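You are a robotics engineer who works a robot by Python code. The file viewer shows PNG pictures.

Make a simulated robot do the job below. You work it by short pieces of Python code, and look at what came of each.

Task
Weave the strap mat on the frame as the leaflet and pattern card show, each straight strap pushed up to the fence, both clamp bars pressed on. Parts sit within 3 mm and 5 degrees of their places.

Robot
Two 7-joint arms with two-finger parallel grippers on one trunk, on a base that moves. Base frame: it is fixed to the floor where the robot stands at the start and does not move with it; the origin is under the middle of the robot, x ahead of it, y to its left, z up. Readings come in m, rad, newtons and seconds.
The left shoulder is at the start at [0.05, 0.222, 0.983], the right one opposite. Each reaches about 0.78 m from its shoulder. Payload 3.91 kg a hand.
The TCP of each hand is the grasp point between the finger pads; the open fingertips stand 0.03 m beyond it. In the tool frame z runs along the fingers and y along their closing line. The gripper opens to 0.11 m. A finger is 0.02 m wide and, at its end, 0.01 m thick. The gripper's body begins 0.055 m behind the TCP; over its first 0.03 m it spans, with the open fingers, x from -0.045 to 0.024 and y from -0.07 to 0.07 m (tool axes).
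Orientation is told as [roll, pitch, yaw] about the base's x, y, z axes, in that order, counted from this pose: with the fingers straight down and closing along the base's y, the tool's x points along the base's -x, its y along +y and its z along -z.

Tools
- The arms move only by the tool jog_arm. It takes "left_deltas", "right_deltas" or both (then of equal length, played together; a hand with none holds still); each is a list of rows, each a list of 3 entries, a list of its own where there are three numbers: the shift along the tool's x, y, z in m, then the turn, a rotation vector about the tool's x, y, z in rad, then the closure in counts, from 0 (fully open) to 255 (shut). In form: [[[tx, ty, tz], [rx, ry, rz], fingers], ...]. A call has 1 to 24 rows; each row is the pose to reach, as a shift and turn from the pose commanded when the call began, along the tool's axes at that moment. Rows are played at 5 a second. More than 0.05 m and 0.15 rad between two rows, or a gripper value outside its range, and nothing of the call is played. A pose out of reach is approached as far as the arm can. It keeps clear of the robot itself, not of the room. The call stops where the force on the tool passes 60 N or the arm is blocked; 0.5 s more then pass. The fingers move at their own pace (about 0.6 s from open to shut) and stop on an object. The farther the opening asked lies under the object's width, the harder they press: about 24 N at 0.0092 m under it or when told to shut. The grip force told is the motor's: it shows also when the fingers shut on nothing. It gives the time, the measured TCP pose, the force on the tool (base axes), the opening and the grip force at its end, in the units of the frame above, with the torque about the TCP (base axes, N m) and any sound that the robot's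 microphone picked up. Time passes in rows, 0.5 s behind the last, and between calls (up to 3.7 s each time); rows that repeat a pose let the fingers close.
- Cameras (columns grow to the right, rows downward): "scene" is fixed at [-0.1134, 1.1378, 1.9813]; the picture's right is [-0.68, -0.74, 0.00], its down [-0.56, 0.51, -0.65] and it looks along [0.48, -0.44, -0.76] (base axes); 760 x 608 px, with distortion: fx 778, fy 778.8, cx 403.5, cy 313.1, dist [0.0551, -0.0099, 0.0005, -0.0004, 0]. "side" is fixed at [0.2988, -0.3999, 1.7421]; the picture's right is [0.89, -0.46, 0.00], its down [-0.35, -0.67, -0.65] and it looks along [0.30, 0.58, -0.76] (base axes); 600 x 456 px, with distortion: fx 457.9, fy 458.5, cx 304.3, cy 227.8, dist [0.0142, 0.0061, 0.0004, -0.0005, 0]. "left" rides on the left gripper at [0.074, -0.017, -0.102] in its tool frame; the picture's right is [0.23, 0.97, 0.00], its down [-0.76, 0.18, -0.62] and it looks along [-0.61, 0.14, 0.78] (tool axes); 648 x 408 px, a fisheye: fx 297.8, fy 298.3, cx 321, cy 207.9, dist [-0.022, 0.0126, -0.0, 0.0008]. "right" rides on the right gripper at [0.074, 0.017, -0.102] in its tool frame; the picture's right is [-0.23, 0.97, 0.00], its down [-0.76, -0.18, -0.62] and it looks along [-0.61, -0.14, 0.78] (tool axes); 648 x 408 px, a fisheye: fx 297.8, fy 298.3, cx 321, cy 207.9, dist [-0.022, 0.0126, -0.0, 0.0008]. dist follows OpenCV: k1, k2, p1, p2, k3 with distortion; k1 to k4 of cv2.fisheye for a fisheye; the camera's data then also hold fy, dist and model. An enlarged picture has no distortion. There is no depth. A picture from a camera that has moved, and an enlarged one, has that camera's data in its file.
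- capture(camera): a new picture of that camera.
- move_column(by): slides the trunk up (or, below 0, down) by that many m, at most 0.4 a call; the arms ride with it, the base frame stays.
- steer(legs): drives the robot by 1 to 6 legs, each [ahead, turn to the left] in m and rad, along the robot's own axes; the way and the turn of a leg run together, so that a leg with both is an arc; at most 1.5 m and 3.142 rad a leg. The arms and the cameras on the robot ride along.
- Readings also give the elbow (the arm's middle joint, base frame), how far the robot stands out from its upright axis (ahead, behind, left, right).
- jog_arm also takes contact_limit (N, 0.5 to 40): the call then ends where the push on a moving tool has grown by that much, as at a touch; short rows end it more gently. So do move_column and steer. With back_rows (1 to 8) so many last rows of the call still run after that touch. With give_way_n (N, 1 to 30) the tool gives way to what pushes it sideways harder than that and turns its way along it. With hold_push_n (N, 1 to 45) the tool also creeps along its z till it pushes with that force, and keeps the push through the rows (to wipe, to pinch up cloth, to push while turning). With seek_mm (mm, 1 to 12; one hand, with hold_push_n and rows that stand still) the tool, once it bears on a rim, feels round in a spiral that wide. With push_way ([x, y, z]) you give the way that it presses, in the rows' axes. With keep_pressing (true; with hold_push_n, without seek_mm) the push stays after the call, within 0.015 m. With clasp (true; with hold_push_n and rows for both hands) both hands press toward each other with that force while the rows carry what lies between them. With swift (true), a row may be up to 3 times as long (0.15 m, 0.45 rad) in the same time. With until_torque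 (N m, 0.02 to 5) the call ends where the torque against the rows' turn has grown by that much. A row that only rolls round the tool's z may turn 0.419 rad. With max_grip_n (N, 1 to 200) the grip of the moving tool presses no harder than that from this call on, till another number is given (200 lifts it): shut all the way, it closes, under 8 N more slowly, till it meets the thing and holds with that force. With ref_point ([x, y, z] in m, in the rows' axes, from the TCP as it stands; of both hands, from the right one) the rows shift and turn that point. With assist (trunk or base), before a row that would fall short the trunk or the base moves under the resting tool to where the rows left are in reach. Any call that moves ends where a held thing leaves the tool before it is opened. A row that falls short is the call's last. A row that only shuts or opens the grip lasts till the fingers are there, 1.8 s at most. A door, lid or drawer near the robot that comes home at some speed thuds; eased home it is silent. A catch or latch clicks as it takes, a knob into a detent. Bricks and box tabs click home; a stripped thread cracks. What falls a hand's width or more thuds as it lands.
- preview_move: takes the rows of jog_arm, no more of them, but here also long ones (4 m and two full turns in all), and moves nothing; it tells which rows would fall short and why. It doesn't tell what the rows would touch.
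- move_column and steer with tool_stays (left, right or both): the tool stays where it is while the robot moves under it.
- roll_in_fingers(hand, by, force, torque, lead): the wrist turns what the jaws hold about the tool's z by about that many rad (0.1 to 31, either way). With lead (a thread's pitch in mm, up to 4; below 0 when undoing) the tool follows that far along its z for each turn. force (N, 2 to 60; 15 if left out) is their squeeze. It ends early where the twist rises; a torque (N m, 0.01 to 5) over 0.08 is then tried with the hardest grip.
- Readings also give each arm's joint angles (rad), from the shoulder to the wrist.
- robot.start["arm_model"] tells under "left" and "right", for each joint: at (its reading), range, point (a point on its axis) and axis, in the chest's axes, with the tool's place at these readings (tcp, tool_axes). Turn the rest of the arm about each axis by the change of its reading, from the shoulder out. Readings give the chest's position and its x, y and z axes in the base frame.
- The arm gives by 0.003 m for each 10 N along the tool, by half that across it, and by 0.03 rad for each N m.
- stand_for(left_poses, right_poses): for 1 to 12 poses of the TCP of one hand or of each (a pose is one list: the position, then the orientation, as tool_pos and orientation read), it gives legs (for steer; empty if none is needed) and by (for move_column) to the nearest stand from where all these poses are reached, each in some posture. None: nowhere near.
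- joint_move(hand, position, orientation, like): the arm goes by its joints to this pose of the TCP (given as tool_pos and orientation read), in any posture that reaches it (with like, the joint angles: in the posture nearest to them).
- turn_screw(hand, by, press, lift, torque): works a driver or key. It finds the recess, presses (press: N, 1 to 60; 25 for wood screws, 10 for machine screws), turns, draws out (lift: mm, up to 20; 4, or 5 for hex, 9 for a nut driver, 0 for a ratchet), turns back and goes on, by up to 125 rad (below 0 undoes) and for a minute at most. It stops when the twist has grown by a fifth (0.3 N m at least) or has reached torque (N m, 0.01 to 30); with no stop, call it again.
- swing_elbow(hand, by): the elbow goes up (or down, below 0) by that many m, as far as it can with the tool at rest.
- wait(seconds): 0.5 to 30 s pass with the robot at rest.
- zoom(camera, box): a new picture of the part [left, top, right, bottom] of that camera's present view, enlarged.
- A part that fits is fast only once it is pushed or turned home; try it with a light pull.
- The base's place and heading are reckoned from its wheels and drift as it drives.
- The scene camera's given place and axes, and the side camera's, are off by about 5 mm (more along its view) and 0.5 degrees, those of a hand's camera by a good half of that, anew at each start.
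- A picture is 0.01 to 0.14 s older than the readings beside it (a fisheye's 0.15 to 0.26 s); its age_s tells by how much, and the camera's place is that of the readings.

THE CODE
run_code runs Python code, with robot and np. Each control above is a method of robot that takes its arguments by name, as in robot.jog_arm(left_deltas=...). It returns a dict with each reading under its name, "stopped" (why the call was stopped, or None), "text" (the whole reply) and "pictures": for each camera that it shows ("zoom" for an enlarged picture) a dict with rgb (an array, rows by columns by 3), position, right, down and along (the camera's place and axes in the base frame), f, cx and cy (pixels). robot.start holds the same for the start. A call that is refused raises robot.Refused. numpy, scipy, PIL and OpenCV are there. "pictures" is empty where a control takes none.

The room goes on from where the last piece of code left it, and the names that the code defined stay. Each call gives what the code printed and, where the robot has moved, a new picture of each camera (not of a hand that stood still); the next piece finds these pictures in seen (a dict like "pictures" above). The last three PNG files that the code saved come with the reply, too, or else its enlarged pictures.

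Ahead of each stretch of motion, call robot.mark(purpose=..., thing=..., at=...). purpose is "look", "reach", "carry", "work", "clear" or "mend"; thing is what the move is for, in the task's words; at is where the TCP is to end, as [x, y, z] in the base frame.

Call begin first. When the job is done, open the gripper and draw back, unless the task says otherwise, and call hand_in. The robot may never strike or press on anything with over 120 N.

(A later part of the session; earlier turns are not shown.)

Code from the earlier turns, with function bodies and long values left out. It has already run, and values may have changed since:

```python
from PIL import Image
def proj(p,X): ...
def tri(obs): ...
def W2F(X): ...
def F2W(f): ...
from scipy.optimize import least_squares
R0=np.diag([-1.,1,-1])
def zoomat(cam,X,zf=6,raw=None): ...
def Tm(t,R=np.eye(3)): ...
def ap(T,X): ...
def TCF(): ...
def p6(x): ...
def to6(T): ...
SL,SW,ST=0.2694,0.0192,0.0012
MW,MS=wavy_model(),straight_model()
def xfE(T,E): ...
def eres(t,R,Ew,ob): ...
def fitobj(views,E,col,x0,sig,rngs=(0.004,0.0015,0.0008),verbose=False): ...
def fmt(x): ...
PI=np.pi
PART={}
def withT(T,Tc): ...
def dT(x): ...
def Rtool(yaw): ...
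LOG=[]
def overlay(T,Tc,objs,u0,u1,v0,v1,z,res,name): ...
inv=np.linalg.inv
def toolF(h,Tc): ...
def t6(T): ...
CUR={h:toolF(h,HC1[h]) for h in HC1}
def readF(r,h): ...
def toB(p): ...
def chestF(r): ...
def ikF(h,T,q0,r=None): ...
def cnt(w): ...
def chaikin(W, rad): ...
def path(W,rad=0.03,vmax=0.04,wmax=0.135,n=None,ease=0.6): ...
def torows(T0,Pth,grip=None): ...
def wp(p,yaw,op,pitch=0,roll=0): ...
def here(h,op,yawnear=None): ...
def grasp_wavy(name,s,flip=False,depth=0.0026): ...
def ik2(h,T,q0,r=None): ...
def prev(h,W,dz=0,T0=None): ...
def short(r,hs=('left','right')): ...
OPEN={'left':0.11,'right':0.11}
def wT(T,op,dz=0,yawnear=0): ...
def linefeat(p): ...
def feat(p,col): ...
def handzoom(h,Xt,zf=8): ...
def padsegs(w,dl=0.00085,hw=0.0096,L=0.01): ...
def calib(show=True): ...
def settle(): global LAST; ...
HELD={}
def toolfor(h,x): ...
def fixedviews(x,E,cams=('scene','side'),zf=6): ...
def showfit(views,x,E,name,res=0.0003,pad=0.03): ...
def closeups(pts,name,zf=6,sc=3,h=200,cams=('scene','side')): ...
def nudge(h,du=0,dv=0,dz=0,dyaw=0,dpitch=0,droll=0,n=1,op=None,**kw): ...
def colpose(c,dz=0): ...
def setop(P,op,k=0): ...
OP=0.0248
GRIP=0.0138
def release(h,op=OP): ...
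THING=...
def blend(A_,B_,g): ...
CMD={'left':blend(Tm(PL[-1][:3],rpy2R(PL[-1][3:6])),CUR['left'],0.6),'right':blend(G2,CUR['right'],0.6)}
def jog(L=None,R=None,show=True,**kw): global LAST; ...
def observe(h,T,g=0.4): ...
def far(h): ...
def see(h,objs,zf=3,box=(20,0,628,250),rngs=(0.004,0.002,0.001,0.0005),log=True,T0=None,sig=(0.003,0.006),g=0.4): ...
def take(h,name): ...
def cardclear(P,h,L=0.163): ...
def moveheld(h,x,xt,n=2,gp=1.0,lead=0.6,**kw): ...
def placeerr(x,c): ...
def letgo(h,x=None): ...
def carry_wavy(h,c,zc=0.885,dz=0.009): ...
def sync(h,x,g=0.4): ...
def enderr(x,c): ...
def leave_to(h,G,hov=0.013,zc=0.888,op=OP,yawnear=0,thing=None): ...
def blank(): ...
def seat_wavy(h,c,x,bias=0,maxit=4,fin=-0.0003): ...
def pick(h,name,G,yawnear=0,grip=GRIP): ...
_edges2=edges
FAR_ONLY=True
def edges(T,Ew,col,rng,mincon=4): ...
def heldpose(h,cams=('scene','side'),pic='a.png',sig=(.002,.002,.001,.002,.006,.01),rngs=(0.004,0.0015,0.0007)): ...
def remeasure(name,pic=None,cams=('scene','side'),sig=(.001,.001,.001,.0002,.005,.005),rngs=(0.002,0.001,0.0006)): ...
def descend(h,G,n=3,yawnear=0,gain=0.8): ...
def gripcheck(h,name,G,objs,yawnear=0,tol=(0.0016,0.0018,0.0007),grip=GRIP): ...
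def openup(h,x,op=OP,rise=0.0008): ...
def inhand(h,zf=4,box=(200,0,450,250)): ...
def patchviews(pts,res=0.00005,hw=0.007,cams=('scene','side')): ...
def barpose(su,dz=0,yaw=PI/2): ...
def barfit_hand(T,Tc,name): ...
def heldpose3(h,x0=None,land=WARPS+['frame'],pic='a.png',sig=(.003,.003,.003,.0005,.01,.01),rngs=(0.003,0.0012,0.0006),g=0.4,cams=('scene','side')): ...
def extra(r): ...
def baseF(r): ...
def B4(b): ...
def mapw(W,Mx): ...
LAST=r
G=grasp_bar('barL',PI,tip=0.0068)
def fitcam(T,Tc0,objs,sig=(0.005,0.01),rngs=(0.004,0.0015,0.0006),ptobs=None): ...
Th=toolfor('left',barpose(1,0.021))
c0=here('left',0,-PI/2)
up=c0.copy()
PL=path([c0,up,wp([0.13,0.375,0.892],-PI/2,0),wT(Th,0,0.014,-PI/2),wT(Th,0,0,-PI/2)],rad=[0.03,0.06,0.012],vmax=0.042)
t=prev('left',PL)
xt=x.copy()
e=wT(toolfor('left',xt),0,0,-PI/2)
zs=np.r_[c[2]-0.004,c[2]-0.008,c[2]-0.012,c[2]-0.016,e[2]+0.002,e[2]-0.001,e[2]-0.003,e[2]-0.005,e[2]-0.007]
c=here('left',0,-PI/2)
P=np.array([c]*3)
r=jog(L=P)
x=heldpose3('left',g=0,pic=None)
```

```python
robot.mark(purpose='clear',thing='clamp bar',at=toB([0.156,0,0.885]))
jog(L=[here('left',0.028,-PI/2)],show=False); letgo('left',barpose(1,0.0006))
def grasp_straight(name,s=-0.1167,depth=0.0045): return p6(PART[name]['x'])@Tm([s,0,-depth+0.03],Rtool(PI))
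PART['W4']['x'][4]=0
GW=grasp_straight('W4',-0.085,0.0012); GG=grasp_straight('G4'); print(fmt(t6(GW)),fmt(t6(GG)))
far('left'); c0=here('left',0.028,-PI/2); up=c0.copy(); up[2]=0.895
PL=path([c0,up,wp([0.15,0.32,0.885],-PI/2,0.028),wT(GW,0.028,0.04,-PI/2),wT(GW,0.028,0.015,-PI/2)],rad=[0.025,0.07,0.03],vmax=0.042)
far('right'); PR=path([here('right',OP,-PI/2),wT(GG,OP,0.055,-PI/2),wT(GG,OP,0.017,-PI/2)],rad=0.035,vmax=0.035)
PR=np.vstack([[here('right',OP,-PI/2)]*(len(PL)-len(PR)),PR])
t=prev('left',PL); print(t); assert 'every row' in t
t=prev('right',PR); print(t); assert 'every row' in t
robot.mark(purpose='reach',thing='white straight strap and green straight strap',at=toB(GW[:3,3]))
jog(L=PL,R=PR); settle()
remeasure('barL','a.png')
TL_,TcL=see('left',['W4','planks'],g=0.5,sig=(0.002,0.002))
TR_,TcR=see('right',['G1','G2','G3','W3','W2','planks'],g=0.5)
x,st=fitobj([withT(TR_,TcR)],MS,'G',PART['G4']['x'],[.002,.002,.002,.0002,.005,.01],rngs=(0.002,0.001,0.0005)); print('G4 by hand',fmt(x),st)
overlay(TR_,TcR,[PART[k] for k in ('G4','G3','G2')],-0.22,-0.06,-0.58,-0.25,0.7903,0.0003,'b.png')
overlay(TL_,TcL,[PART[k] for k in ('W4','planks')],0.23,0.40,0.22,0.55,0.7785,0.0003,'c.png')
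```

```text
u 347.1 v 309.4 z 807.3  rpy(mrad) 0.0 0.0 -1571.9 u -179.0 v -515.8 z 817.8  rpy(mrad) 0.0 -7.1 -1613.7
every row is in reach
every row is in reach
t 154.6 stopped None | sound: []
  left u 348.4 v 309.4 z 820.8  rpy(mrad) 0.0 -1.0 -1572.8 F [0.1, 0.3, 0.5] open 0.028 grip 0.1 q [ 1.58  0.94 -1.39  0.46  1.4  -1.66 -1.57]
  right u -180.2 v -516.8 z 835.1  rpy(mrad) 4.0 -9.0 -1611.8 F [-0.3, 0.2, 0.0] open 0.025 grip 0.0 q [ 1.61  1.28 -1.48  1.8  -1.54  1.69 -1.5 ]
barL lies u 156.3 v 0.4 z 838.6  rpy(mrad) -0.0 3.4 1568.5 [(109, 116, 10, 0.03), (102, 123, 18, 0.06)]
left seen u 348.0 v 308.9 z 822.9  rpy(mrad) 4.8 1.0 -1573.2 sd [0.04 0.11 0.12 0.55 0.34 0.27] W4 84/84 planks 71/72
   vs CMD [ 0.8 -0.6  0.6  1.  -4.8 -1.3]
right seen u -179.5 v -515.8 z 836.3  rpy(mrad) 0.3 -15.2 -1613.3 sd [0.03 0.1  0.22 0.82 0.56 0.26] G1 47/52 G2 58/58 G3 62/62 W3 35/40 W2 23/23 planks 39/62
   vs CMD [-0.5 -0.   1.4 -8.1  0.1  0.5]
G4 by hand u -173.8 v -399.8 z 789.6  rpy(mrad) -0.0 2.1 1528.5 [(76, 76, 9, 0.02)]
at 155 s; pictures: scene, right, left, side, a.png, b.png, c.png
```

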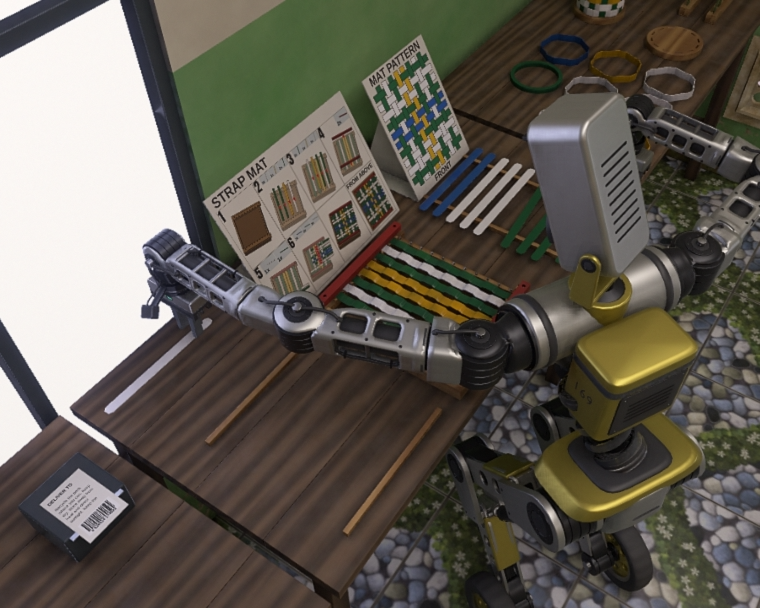

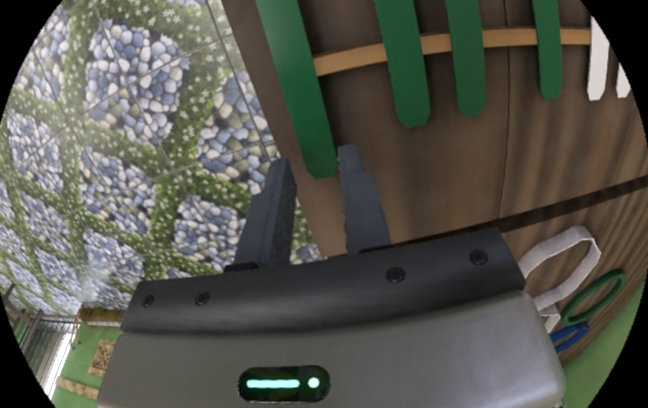

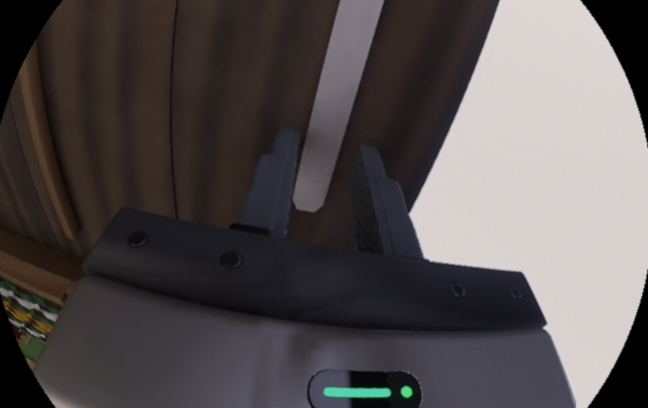

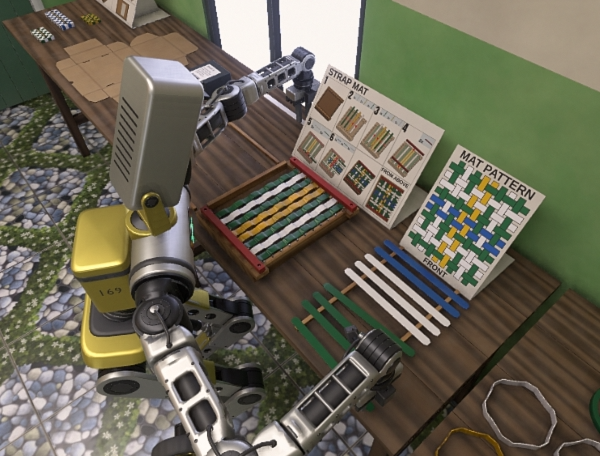

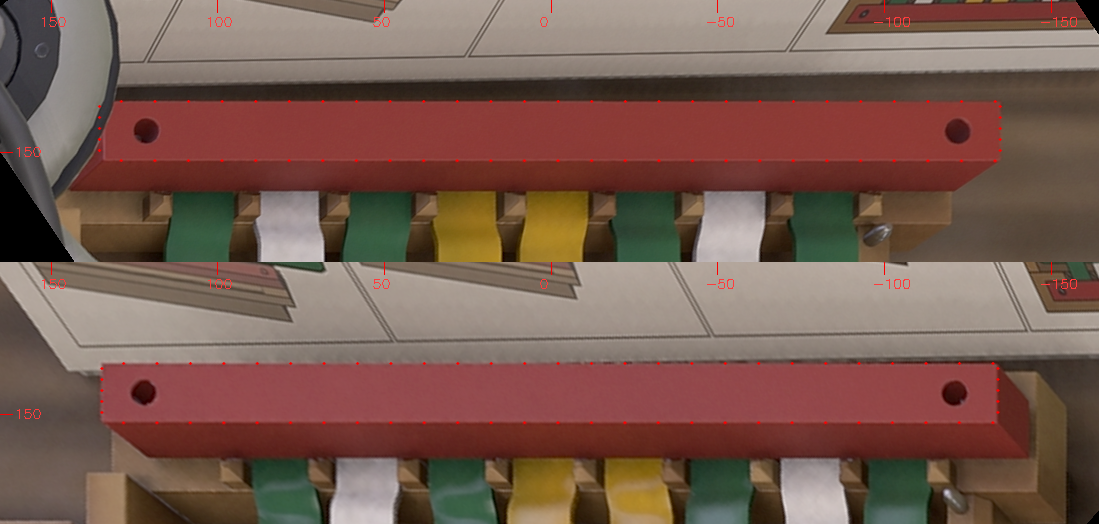

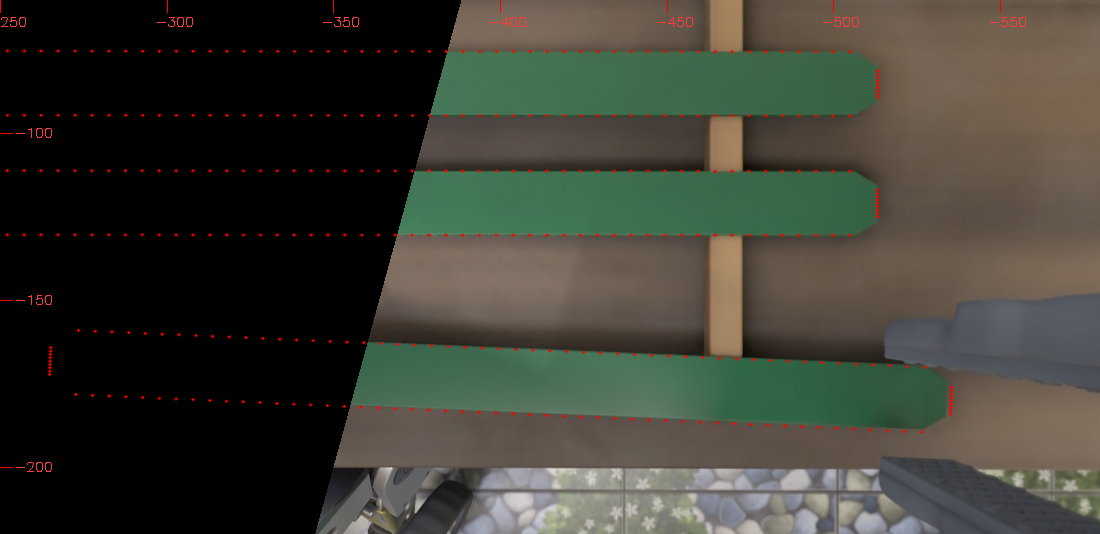

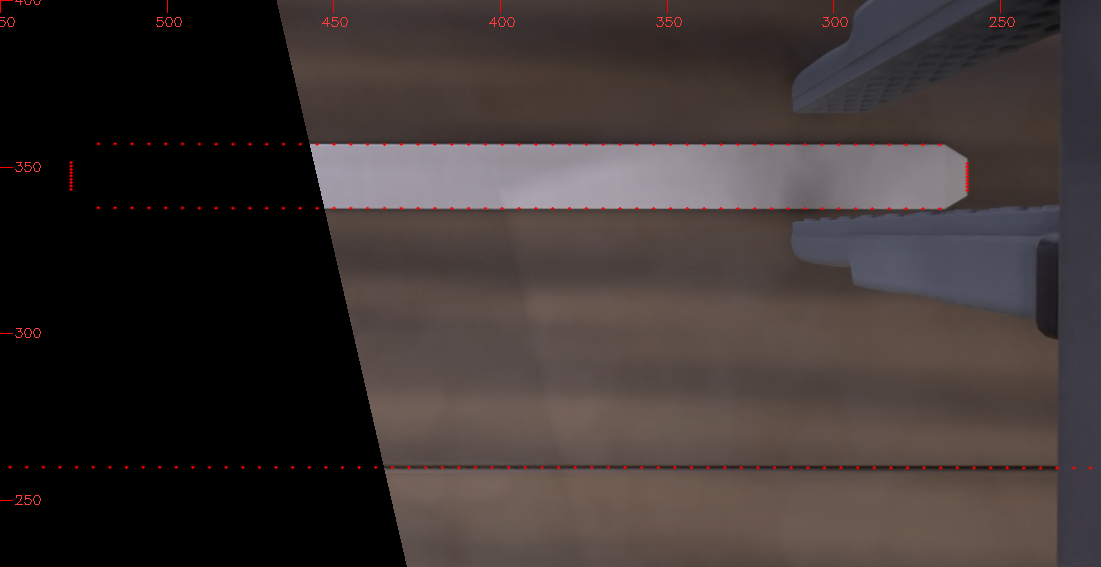

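```python
PART['G4']['x']=np.array([-0.1739,-0.3997,0.7903,0,0,1.5283])
for n in ('G3','G2','G1','W3','W2','W1','B2','B1'): PART[n]['x'][2]=0.7903; PART[n]['x'][3:5]=0
def descend_s(h,G,n=4,gain=0.85,gp=0.8):
    c=here(h,OPEN[h],-PI/2); e=wT(G,OPEN[h],0,-PI/2); e[3]=c[3]+0.4*(e[3]-c[3]); e[4]=c[4]+gp*(e[4]-c[4]); e[5]=c[5]+0.6*(e[5]-c[5]); e[:2]=c[:2]+gain*(e[:2]-c[:2])
    P=np.array([e]*n); P[0]=c+(e-c)*0.85; P[:,2]=c[2]+(e[2]-c[2])*np.array({3:[0.35,0.8,1],4:[0.2,0.55,0.85,1]}[n]); return P
def rowu(k): return -0.1215+0.027*(k-1)
ZS=0.8226
def rowpose(k,tip,dz=0): return np.array([rowu(k),tip-SL/2,ZS+dz,0,0,PI/2])
def pick_s(h,name,G):
    r=jog(**{h[0].upper():descend_s(h,G)},show=False); assert np.linalg.norm(r[h+'_contact_force'])<2.5, r[h+'_contact_force']
    jog(**{h[0].upper():[here(h,GRIP,-PI/2)]}); take(h,name)
    assert 0.0172<LAST[h+'_opening']<0.0205 and LAST[h+'_grip_force']>5
def carry_s(h,k,tip=-0.123,dz=0.004,zc=0.865):
    far(h); Th=toolfor(h,rowpose(k,tip,dz)); c0=here(h,GRIP,-PI/2); up=c0.copy(); up[2]=c0[2]+0.03; e=wT(Th,GRIP,0,-PI/2); pre=e.copy(); pre[1]-=0.045; pre[2]+=0.004
    return path([c0,up,pre,e],rad=[0.02,0.03],vmax=0.036)
GG=grasp_straight('G4'); pick_s('right','G4',GG)
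PR=carry_s('right',1); t=prev('right',PR); print(len(PR),t); assert 'every row' in t
robot.mark(purpose='carry',thing='green straight strap',at=toB(toolfor('right',rowpose(1,0.1035))[:3,3]))
jog(R=PR); settle()
x=heldpose('right',sig=(.003,.003,.003,.002,.01,.01))
closeups([[rowu(1),-0.118,0.824]],'b.png',sc=3,h=220)
```

```text
t 156.9 stopped None | sound: []
  right u -180.8 v -516.5 z 815.1  rpy(mrad) 2.0 2.0 -1616.8 F [-0.3, 0.6, -0.4] open 0.0185 grip 10.2 q [ 1.57  1.28 -1.5   1.8  -1.55  1.64 -1.5 ]
G4 in hand u 116.7 v 0.1 z 25.1  rpy(mrad) -0.2 -3.0 -3141.6
7 every row is in reach
t 158.7 stopped None | sound: []
  right u -122.7 v -376.8 z 852.5  rpy(mrad) -2.0 -1.0 -1577.8 F [-0.1, 0.2, -0.9] open 0.0186 grip 10.6 q [ 1.64  0.98 -1.46  1.99 -1.46  1.71 -1.04]
G4 held u -118.6 v -256.5 z 822.2  rpy(mrad) -0.0 -8.0 1562.6 [(53, 56, 0, 0.03), (66, 67, 16, 0.02)]
at 159 s; pictures: scene, right, side, a.png, b.png
```

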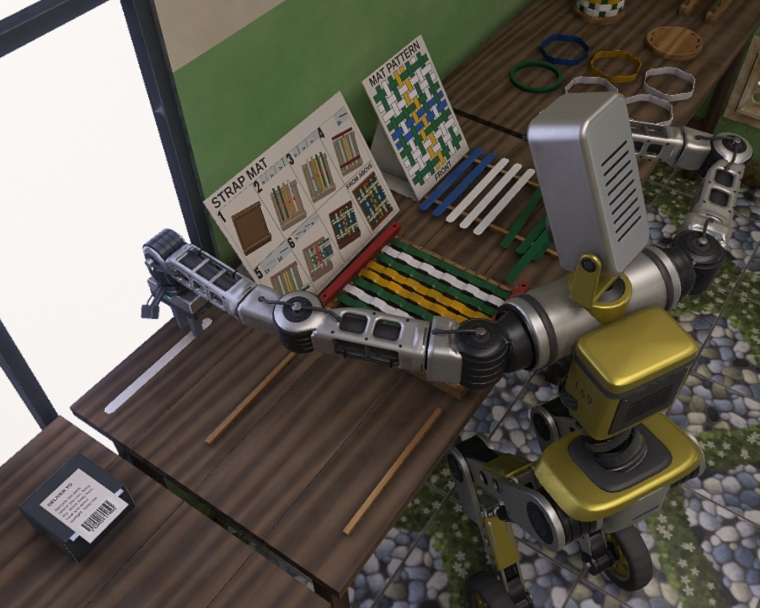

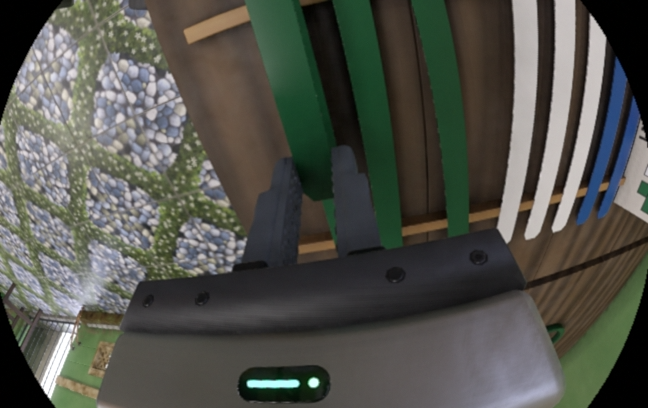

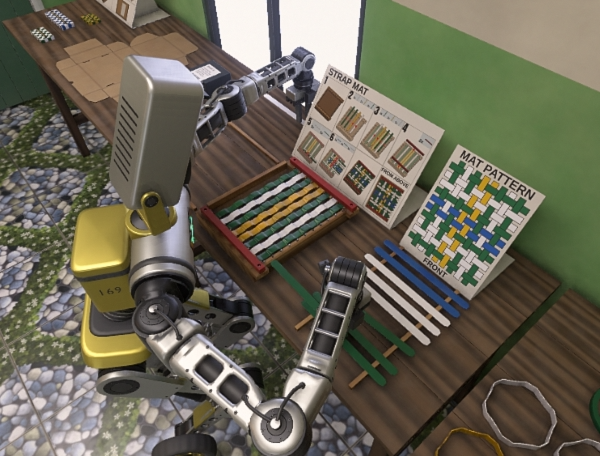

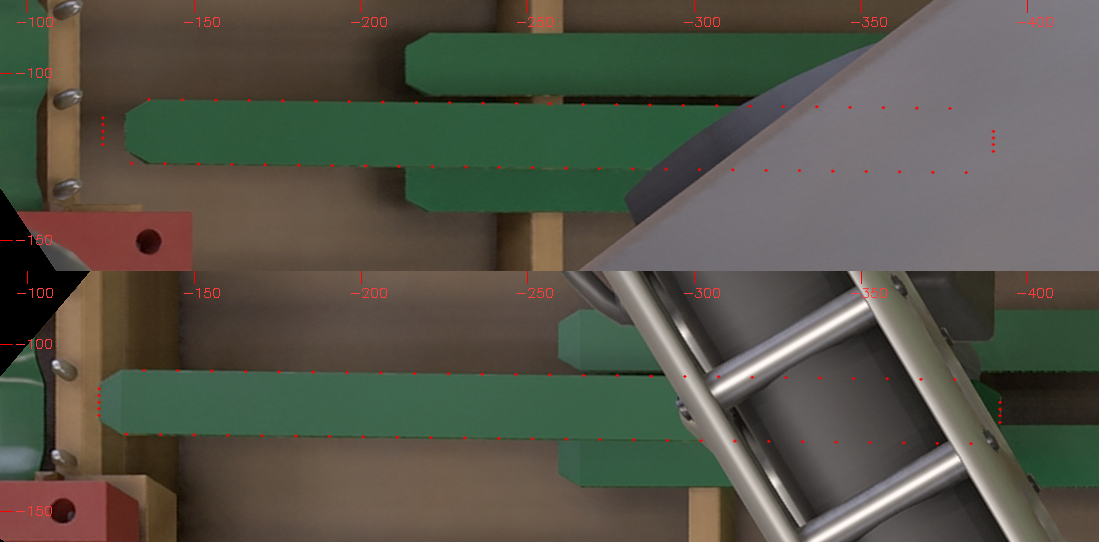

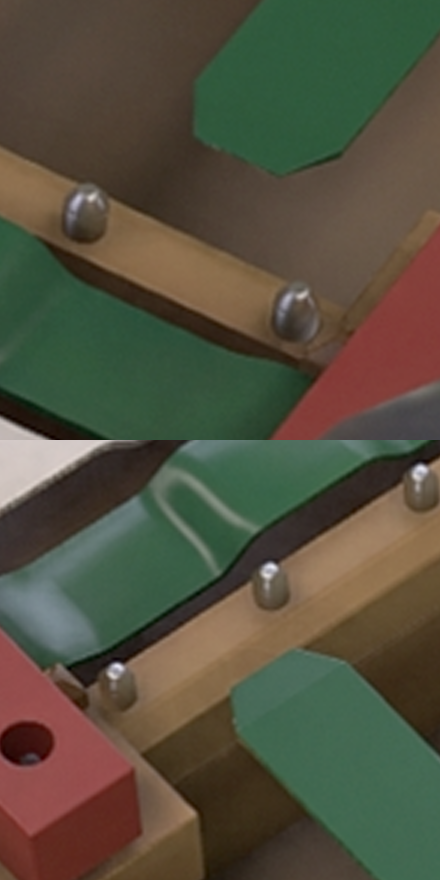

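```python
print({k:(fmt(v['x'])) for k,v in PART.items()})
print(HELD.keys(), fmt(t6(CUR['right'])), fmt(t6(CMD['right'])), fmt(t6(CUR['left'])), fmt(t6(CMD['left'])))
```

```text
{'Wodd': 'u 0.0 v -67.6 z 823.0  rpy(mrad) -0.0 0.6 -0.4', 'Weven': 'u 0.2 v 68.1 z 823.0  rpy(mrad) 0.0 -0.9 -3142.0', 'Yeven': 'u -0.3 v 14.2 z 823.0  rpy(mrad) -0.0 -0.8 -3142.3', 'Grack': 'u 0.3 v -40.4 z 823.0  rpy(mrad) -0.0 0.3 3143.6', 'Gslant': 'u 0.6 v 93.8 z 822.9  rpy(mrad) 0.0 0.4 -0.4', 'Yodd': 'u 0.9 v -13.9 z 823.0  rpy(mrad) 0.0 0.6 -0.5', 'Gnear': 'u 0.3 v -94.3 z 822.9  rpy(mrad) 0.0 -0.6 3141.2', 'Gfar': 'u -0.3 v 40.0 z 822.9  rpy(mrad) 0.0 0.9 -0.7', 'B1': 'u 166.3 v -378.7 z 790.3  rpy(mrad) 0.0 0.0 1570.8', 'B2': 'u 130.4 v -378.7 z 790.3  rpy(mrad) 0.0 0.0 1570.9', 'W1': 'u 94.5 v -378.6 z 790.3  rpy(mrad) 0.0 0.0 1569.9', 'W2': 'u 58.6 v -378.6 z 790.3  rpy(mrad) 0.0 0.0 1570.0', 'W3': 'u 22.8 v -378.5 z 790.3  rpy(mrad) 0.0 0.0 1570.2', 'G1': 'u -35.8 v -375.7 z 790.3  rpy(mrad) 0.0 0.0 1666.9', 'G2': 'u -84.9 v -378.7 z 790.3  rpy(mrad) 0.0 0.0 1570.8', 'G3': 'u -120.8 v -378.6 z 790.3  rpy(mrad) 0.0 0.0 1570.8', 'G4': 'u -173.9 v -399.7 z 790.3  rpy(mrad) 0.0 0.0 1528.3', 'W4': 'u 347.2 v 394.4 z 778.5  rpy(mrad) -0.0 0.0 1569.7', 'barR': 'u -155.9 v -0.1 z 838.8  rpy(mrad) 0.0 -2.7 1570.9', 'barL': 'u 156.3 v 0.4 z 838.6  rpy(mrad) -0.0 3.4 1568.5', 'frame': 'u 0.0 v 0.0 z 0.0  rpy(mrad) 0.0 0.0 0.0', 'planks': 'u 0.0 v 0.0 z 0.0  rpy(mrad) 0.0 0.0 0.0'}
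dict_keys(['right']) u -121.6 v -374.3 z 852.1  rpy(mrad) 0.2 -3.0 -1570.8 u -121.6 v -374.3 z 852.1  rpy(mrad) 0.2 -3.0 -1570.8 u 348.0 v 308.9 z 822.9  rpy(mrad) 4.8 1.0 -1573.2 u 347.6 v 309.1 z 822.6  rpy(mrad) 2.4 0.5 -1572.5
at 159 s; pictures: none, as the robot has not moved
```

```python
print(fmt(to6(CUR['right']@HELD['right'][1])), fmt(to6(HELD['right'][1]@Tm([0,0,0],R0))))
print(PART['G4']['E'].shape, PART['G4']['col'])
```

```text
u -121.5 v -257.7 z 826.6  rpy(mrad) -0.0 0.0 1570.8 u 116.7 v 0.1 z 25.1  rpy(mrad) -0.2 -3.0 -3141.6
(120, 10) G
at 159 s; pictures: none, as the robot has not moved
```

```python
x0=to6(CUR['right']@HELD['right'][1]); o=PART['G4']
V_=fixedviews(x0,o['E'])
for dz,dp,dv in ((0,0,0),(0.003,-0.01,0),(0.003,0,-0.002),(0.002,-0.02,-0.002)):
    xi=x0+[0,dv,dz,0,dp,0]
    x,st=fitobj(V_,o['E'],'G',xi,(.004,.004,.004,.0002,.03,.02),rngs=(0.007,0.004,0.0015,0.0007)); print(fmt(x),st,'tip',np.round(ap(p6(x),[SL/2,0,0])*1e3,1))
showfit(V_,x,o['E'],'a.png')
closeups([[-0.1215,-0.123,0.828],[-0.1215,-0.385,0.826]],'b.png',sc=3,h=250)
Image.fromarray(np.asarray(robot.capture(camera='right')['pictures']['right']['rgb'])).save('c.png')
```

```text
u -118.5 v -256.5 z 822.1  rpy(mrad) -0.0 -8.4 1562.9 [(52, 56, 0, 0.02), (66, 67, 16, 0.02)] tip [-117.5 -121.8  823.3]
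u -118.5 v -256.4 z 822.0  rpy(mrad) -0.0 -8.8 1563.1 [(52, 57, 0, 0.02), (66, 67, 16, 0.03)] tip [-117.4 -121.7  823.2]
u -118.5 v -256.5 z 822.1  rpy(mrad) -0.0 -8.4 1562.9 [(52, 56, 0, 0.02), (66, 67, 16, 0.02)] tip [-117.5 -121.8  823.3]
u -118.5 v -256.4 z 822.0  rpy(mrad) -0.0 -8.8 1563.1 [(52, 57, 0, 0.02), (65, 66, 16, 0.02)] tip [-117.4 -121.7  823.2]
at 159 s; pictures: a.png, b.png, c.png
```

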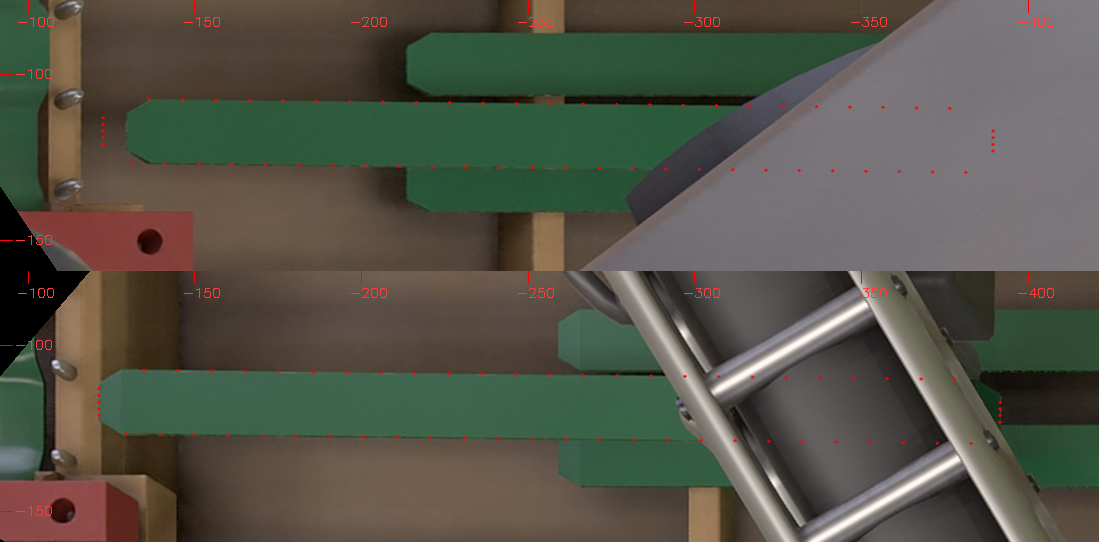

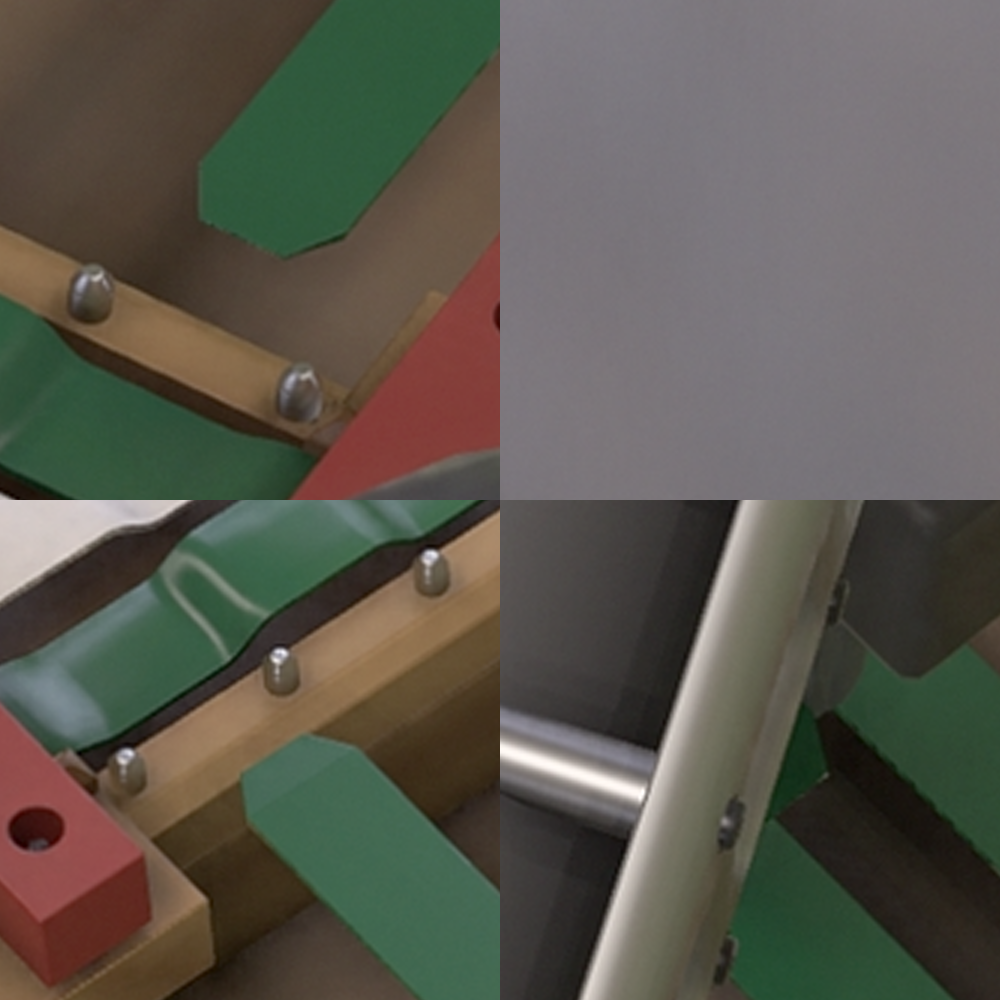

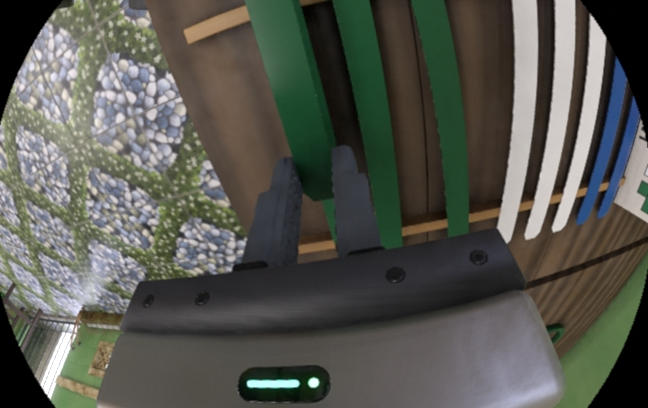

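```python
print(np.round(PART['G4']['E'][::6],4))
X=F2W([-0.1215,-0.123,0.828]); ps={c:zoomat(c,X,6) for c in ('scene','side')}
def px(c,x,y,sc=3,h=250):
    p=ps[c]; uv=proj(p,X)*sc; return (p,(x-h+int(uv[0])+0.5)/sc-0.5,(y-h+int(uv[1])+0.5)/sc-0.5)
for a,b in (((200,220),(303,235)),((285,258),(242,275)),((200,160),(350,242)),((350,232),(245,320))):
    P_,e=tri([px('scene',*a),px('side',*b)]); print(np.round(W2F(P_)*1e3,1),e)
blank()
```

```text
[[-0.1262  0.0096  0.      1.      0.      0.      0.      1.      0.      0.0003]
 [-0.0959  0.0096  0.      1.      0.      0.      0.      1.      0.      0.0003]
 [-0.0656  0.0096  0.      1.      0.      0.      0.      1.      0.      0.0003]
 [-0.0353  0.0096  0.      1.      0.      0.      0.      1.      0.      0.0003]
 [-0.005   0.0096  0.      1.      0.      0.      0.      1.      0.      0.0003]
 [ 0.0252  0.0096  0.      1.      0.      0.      0.      1.      0.      0.0003]
 [ 0.0555  0.0096  0.      1.      0.      0.      0.      1.      0.      0.0003]
 [ 0.0858  0.0096  0.      1.      0.      0.      0.      1.      0.      0.0003]
 [ 0.1161  0.0096  0.      1.      0.      0.      0.      1.      0.      0.0003]
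 [-0.1111 -0.0096  0.      1.      0.      0.      0.     -1.      0.      0.0003]
 [-0.0808 -0.0096  0.      1.      0.      0.      0.     -1.      0.      0.0003]
 [-0.0505 -0.0096  0.      1.      0.      0.      0.     -1.      0.      0.0003]
 [-0.0202 -0.0096  0.      1.      0.      0.      0.     -1.      0.      0.0003]
 [ 0.0101 -0.0096  0.      1.      0.      0.      0.     -1.      0.      0.0003]
 [ 0.0404 -0.0096  0.      1.      0.      0.      0.     -1.      0.      0.0003]
 [ 0.0707 -0.0096  0.      1.      0.      0.      0.     -1.      0.      0.0003]
 [ 0.101  -0.0096  0.      1.      0.      0.      0.     -1.      0.      0.0003]
 [ 0.1347 -0.004  -0.0003  0.      1.      0.      1.      0.      0.      0.0003]
 [ 0.1347  0.002  -0.0003  0.      1.      0.      1.      0.      0.      0.0003]
 [-0.1347 -0.001  -0.0003  0.      1.      0.     -1.      0.      0.      0.0003]]
[-113.9 -124.8  827.1] [array([-0., -0.]), array([-0.,  0.])]
[-124.7 -124.9  827.3] [array([-0.3, -0.2]), array([-0.2,  0.2])]
[-110.3 -131.2  829.1] [array([0.4, 0.4]), array([ 0.3, -0.3])]
[-129.3 -131.8  828.1] [array([-0., -0.]), array([-0.,  0.])]
at 159 s; pictures: a.png
```

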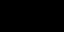

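```python
_edges_old=edges
def edges(T,Ew,col,rng,mincon=4):
    ob=_edges2(T,Ew,col,rng,mincon)
    if FAR_ONLY and col in 'WYGB' and len(ob) and np.linalg.norm(T[0]['position']-Ew[:,:3].mean(0))>0.8:
        I=ob[:,0].astype(int); d=T[0]['position']-Ew[I,:3]; d/=np.linalg.norm(d,axis=1)[:,None]; c=(d*Ew[I,6:9]).sum(1)
        ob=ob[(c<0.33)|(Ew[I,9]<0.00011)]
    return ob
E0=PART['G4']['E']; ES=E0[np.abs(E0[:,6])<0.5]
tipE=[[s*0.1347,y,-0.0005,0,1,0,s,0,0,0.0001] for s in (1,-1) for y in np.linspace(-0.0036,0.0036,10)]
ES=np.vstack([ES,tipE])
def fits(name,x0,sig=(.003,.003,.003,.0002,.02,.01),rngs=(0.003,0.0012,0.0006),pic=None,cams=('scene','side')):
    x0=np.array(x0); V_=fixedviews(x0,ES,cams); x,st=fitobj(V_,ES,PART[name]['col'],x0,sig,rngs=rngs)
    print(name,fmt(x),st,'tip',np.round(ap(p6(x),[SL/2,0,0])*1e3,1))
    if pic: showfit(V_,x,ES,pic)
    return x
for n in ('W3','W2','W1','B2','B1','G1','G2'): fits(n,PART[n]['x'])
x=fits('G4',x0+[0.001,-0.002,0.001,0,0,0],pic='a.png')
```

```text
W3 u 22.8 v -378.5 z 790.5  rpy(mrad) -0.0 0.7 1570.3 [(122, 122, 20, 0.04), (50, 50, 10, 0.03)] tip [  22.8 -243.8  790.4]
W2 u 58.5 v -378.6 z 790.7  rpy(mrad) -0.0 0.3 1569.7 [(106, 106, 20, 0.06), (59, 59, 10, 0.01)] tip [  58.7 -243.9  790.6]
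W1 u 94.5 v -378.6 z 790.6  rpy(mrad) -0.0 0.4 1570.0 [(79, 79, 20, 0.04), (71, 71, 20, 0.03)] tip [  94.6 -243.9  790.5]
B2 u 130.5 v -378.6 z 790.5  rpy(mrad) 0.0 -0.1 1570.4 [(71, 71, 20, 0.03), (71, 71, 20, 0.03)] tip [ 130.5 -243.9  790.5]
B1 u 166.2 v -378.6 z 790.6  rpy(mrad) 0.0 0.2 1570.1 [(71, 71, 20, 0.02), (71, 71, 20, 0.04)] tip [ 166.3 -243.9  790.6]
G1 u -35.8 v -375.2 z 790.1  rpy(mrad) 0.0 -6.9 1668.4 [(94, 94, 10, 0.05), (39, 39, 10, 0.03)] tip [ -48.9 -241.2  791.1]
G2 u -85.1 v -378.6 z 791.0  rpy(mrad) 0.0 2.0 1568.0 [(58, 59, 10, 0.06), (46, 46, 20, 0.03)] tip [ -84.7 -243.9  790.7]
G4 u -121.2 v -259.3 z 828.5  rpy(mrad) 0.0 4.3 1557.6 [(60, 67, 10, 0.05), (72, 72, 18, 0.04)] tip [-119.4 -124.6  827.9]
at 159 s; pictures: a.png
```

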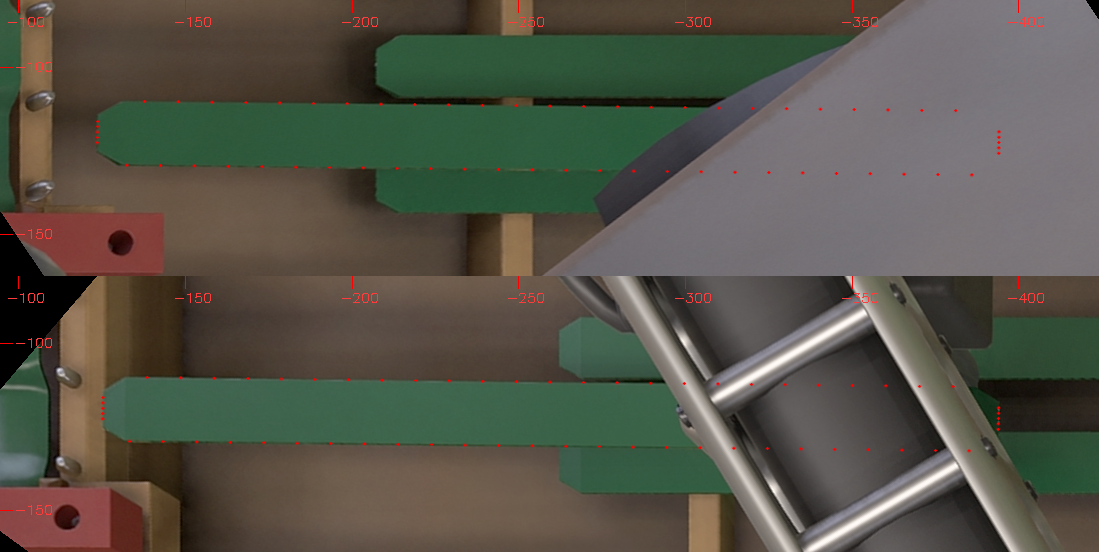

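```python
ES[np.abs(ES[:,6])>0.5,2]=-0.0003
STR=['G1','G2','G3','G4','W1','W2','W3','W4','B1','B2']
for n in STR: PART[n]['E']=ES
h='right'
T,Tc=see(h,['G1','G2','W3','W2','W1','planks'],g=0.4); TT=withT(T,Tc)
V_=fixedviews(x,ES)+[TT]
xx,st=fitobj(V_,ES,'G',x,(.003,.003,.003,.0005,.02,.02),rngs=(0.003,0.0012,0.0006)); print(fmt(xx),st,'tip',np.round(ap(p6(xx),[SL/2,0,0])*1e3,1))
print('in hand',fmt(to6(inv(CUR[h])@p6(xx)@Tm([0,0,0],R0))))
showfit(V_,xx,ES,'a.png',res=0.0003,pad=0.03)
short(LAST)
```

```text
right seen u -121.9 v -376.5 z 853.2  rpy(mrad) -6.3 0.2 -1577.3 sd [0.06 0.09 0.06 0.22 0.29 0.33] G1 104/104 G2 97/100 W3 65/108 W2 66/105 W1 64/95 planks 42/47
   vs CMD [-0.3 -2.2  1.1  3.2  6.4 -6.5]
u -120.9 v -259.2 z 828.1  rpy(mrad) 0.1 2.5 1559.0 [(61, 65, 10, 0.03), (72, 72, 19, 0.06), (35, 39, 0, 0.05)] tip [-119.4 -124.5  827.7]
in hand u 117.3 v 0.4 z 25.1  rpy(mrad) 6.2 2.6 -3136.3
t 159.2 stopped None | sound: []
  left u 348.5 v 309.0 z 820.7  rpy(mrad) 1.0 -1.0 -1572.8 F [0.8, 0.3, -0.6] open 0.028 grip 0.1 q [ 1.58  0.94 -1.39  0.46  1.41 -1.66 -1.56]
  right u -122.8 v -376.8 z 852.4  rpy(mrad) -2.0 -1.0 -1577.8 F [0.9, 0.3, 0.3] open 0.0186 grip 10.2 q [ 1.64  0.98 -1.46  1.99 -1.46  1.71 -1.04]
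at 159 s; pictures: a.png
```

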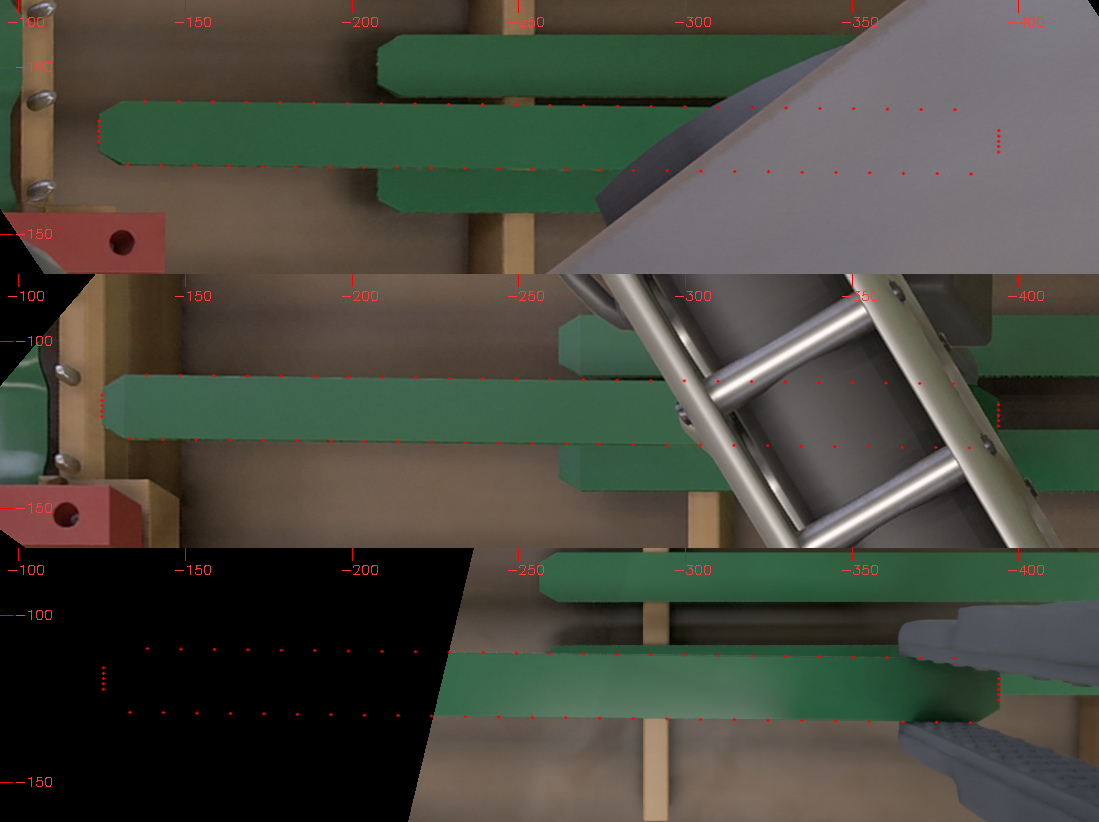

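```python
HELD[h]=('G4',inv(CUR[h])@p6(xx))
def tipof(x): return ap(p6(x),[SL/2,0,0])
def meas_s(h,pic=None,land=None,x0=None,g=0.4):
    name=HELD[h][0]; x0=to6(CUR[h]@HELD[h][1]) if x0 is None else np.array(x0); x0[3]=0
    V_=fixedviews(x0,ES)
    if land:
        T,Tc=see(h,land,g=g); V_=V_+[withT(T,Tc)]
    x,st=fitobj(V_,ES,PART[name]['col'],x0,(.003,.003,.003,.0005,.012,.012),rngs=(0.004,0.0012,0.0006))
    print(name,fmt(x),st,'tip',np.round(tipof(x)*1e3,1),'grip',np.round(ap(p6(x),[-0.1167,0,0])*1e3,1))
    if land:
        HELD[h]=(name,inv(CUR[h])@p6(x)); print('   in hand',fmt(to6(HELD[h][1]@Tm([0,0,0],R0))))
    if pic: showfit(V_,x,ES,pic)
    return x
xt=rowpose(1,-0.1095,0.0005); xt[5]=xx[5]+0.75*(xt[5]-xx[5]); 
robot.mark(purpose='carry',thing=THING['G4'],at=toB(toolfor(h,rowpose(1,0.1035))[:3,3]))
moveheld(h,xx,xt,n=3,gp=0.5,lead=1.0); settle()
x=meas_s(h,'a.png',['G1','G2','planks'])
closeups([[-0.1215,-0.108,0.822]],'b.png',sc=3,h=250)
```

```text
t 160.1 stopped None | sound: []
  right u -122.4 v -360.0 z 847.8  rpy(mrad) -3.0 0.0 -1565.8 F [0.3, 0.5, 0.1] open 0.0186 grip 10.3 q [ 1.63  0.95 -1.46  2.02 -1.47  1.7  -0.99]
right seen u -121.7 v -360.7 z 849.1  rpy(mrad) -8.4 0.1 -1567.8 sd [0.08 0.26 0.17 1.47 0.53 0.33] G1 96/96 G2 86/88 planks 42/43
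   vs CMD [-0.4 -0.5  1.7  0.6  6.  -3.3]
G4 u -121.8 v -243.5 z 823.9  rpy(mrad) 0.1 2.7 1567.9 [(67, 75, 10, 0.04), (64, 64, 10, 0.06), (38, 39, 1, 0.08)] tip [-121.5 -108.8  823.5] grip [-122.2 -360.2  824.2]
   in hand u 117.1 v 0.4 z 25.2  rpy(mrad) 8.3 2.7 -3135.7
at 161 s; pictures: scene, right, side, a.png, b.png
```

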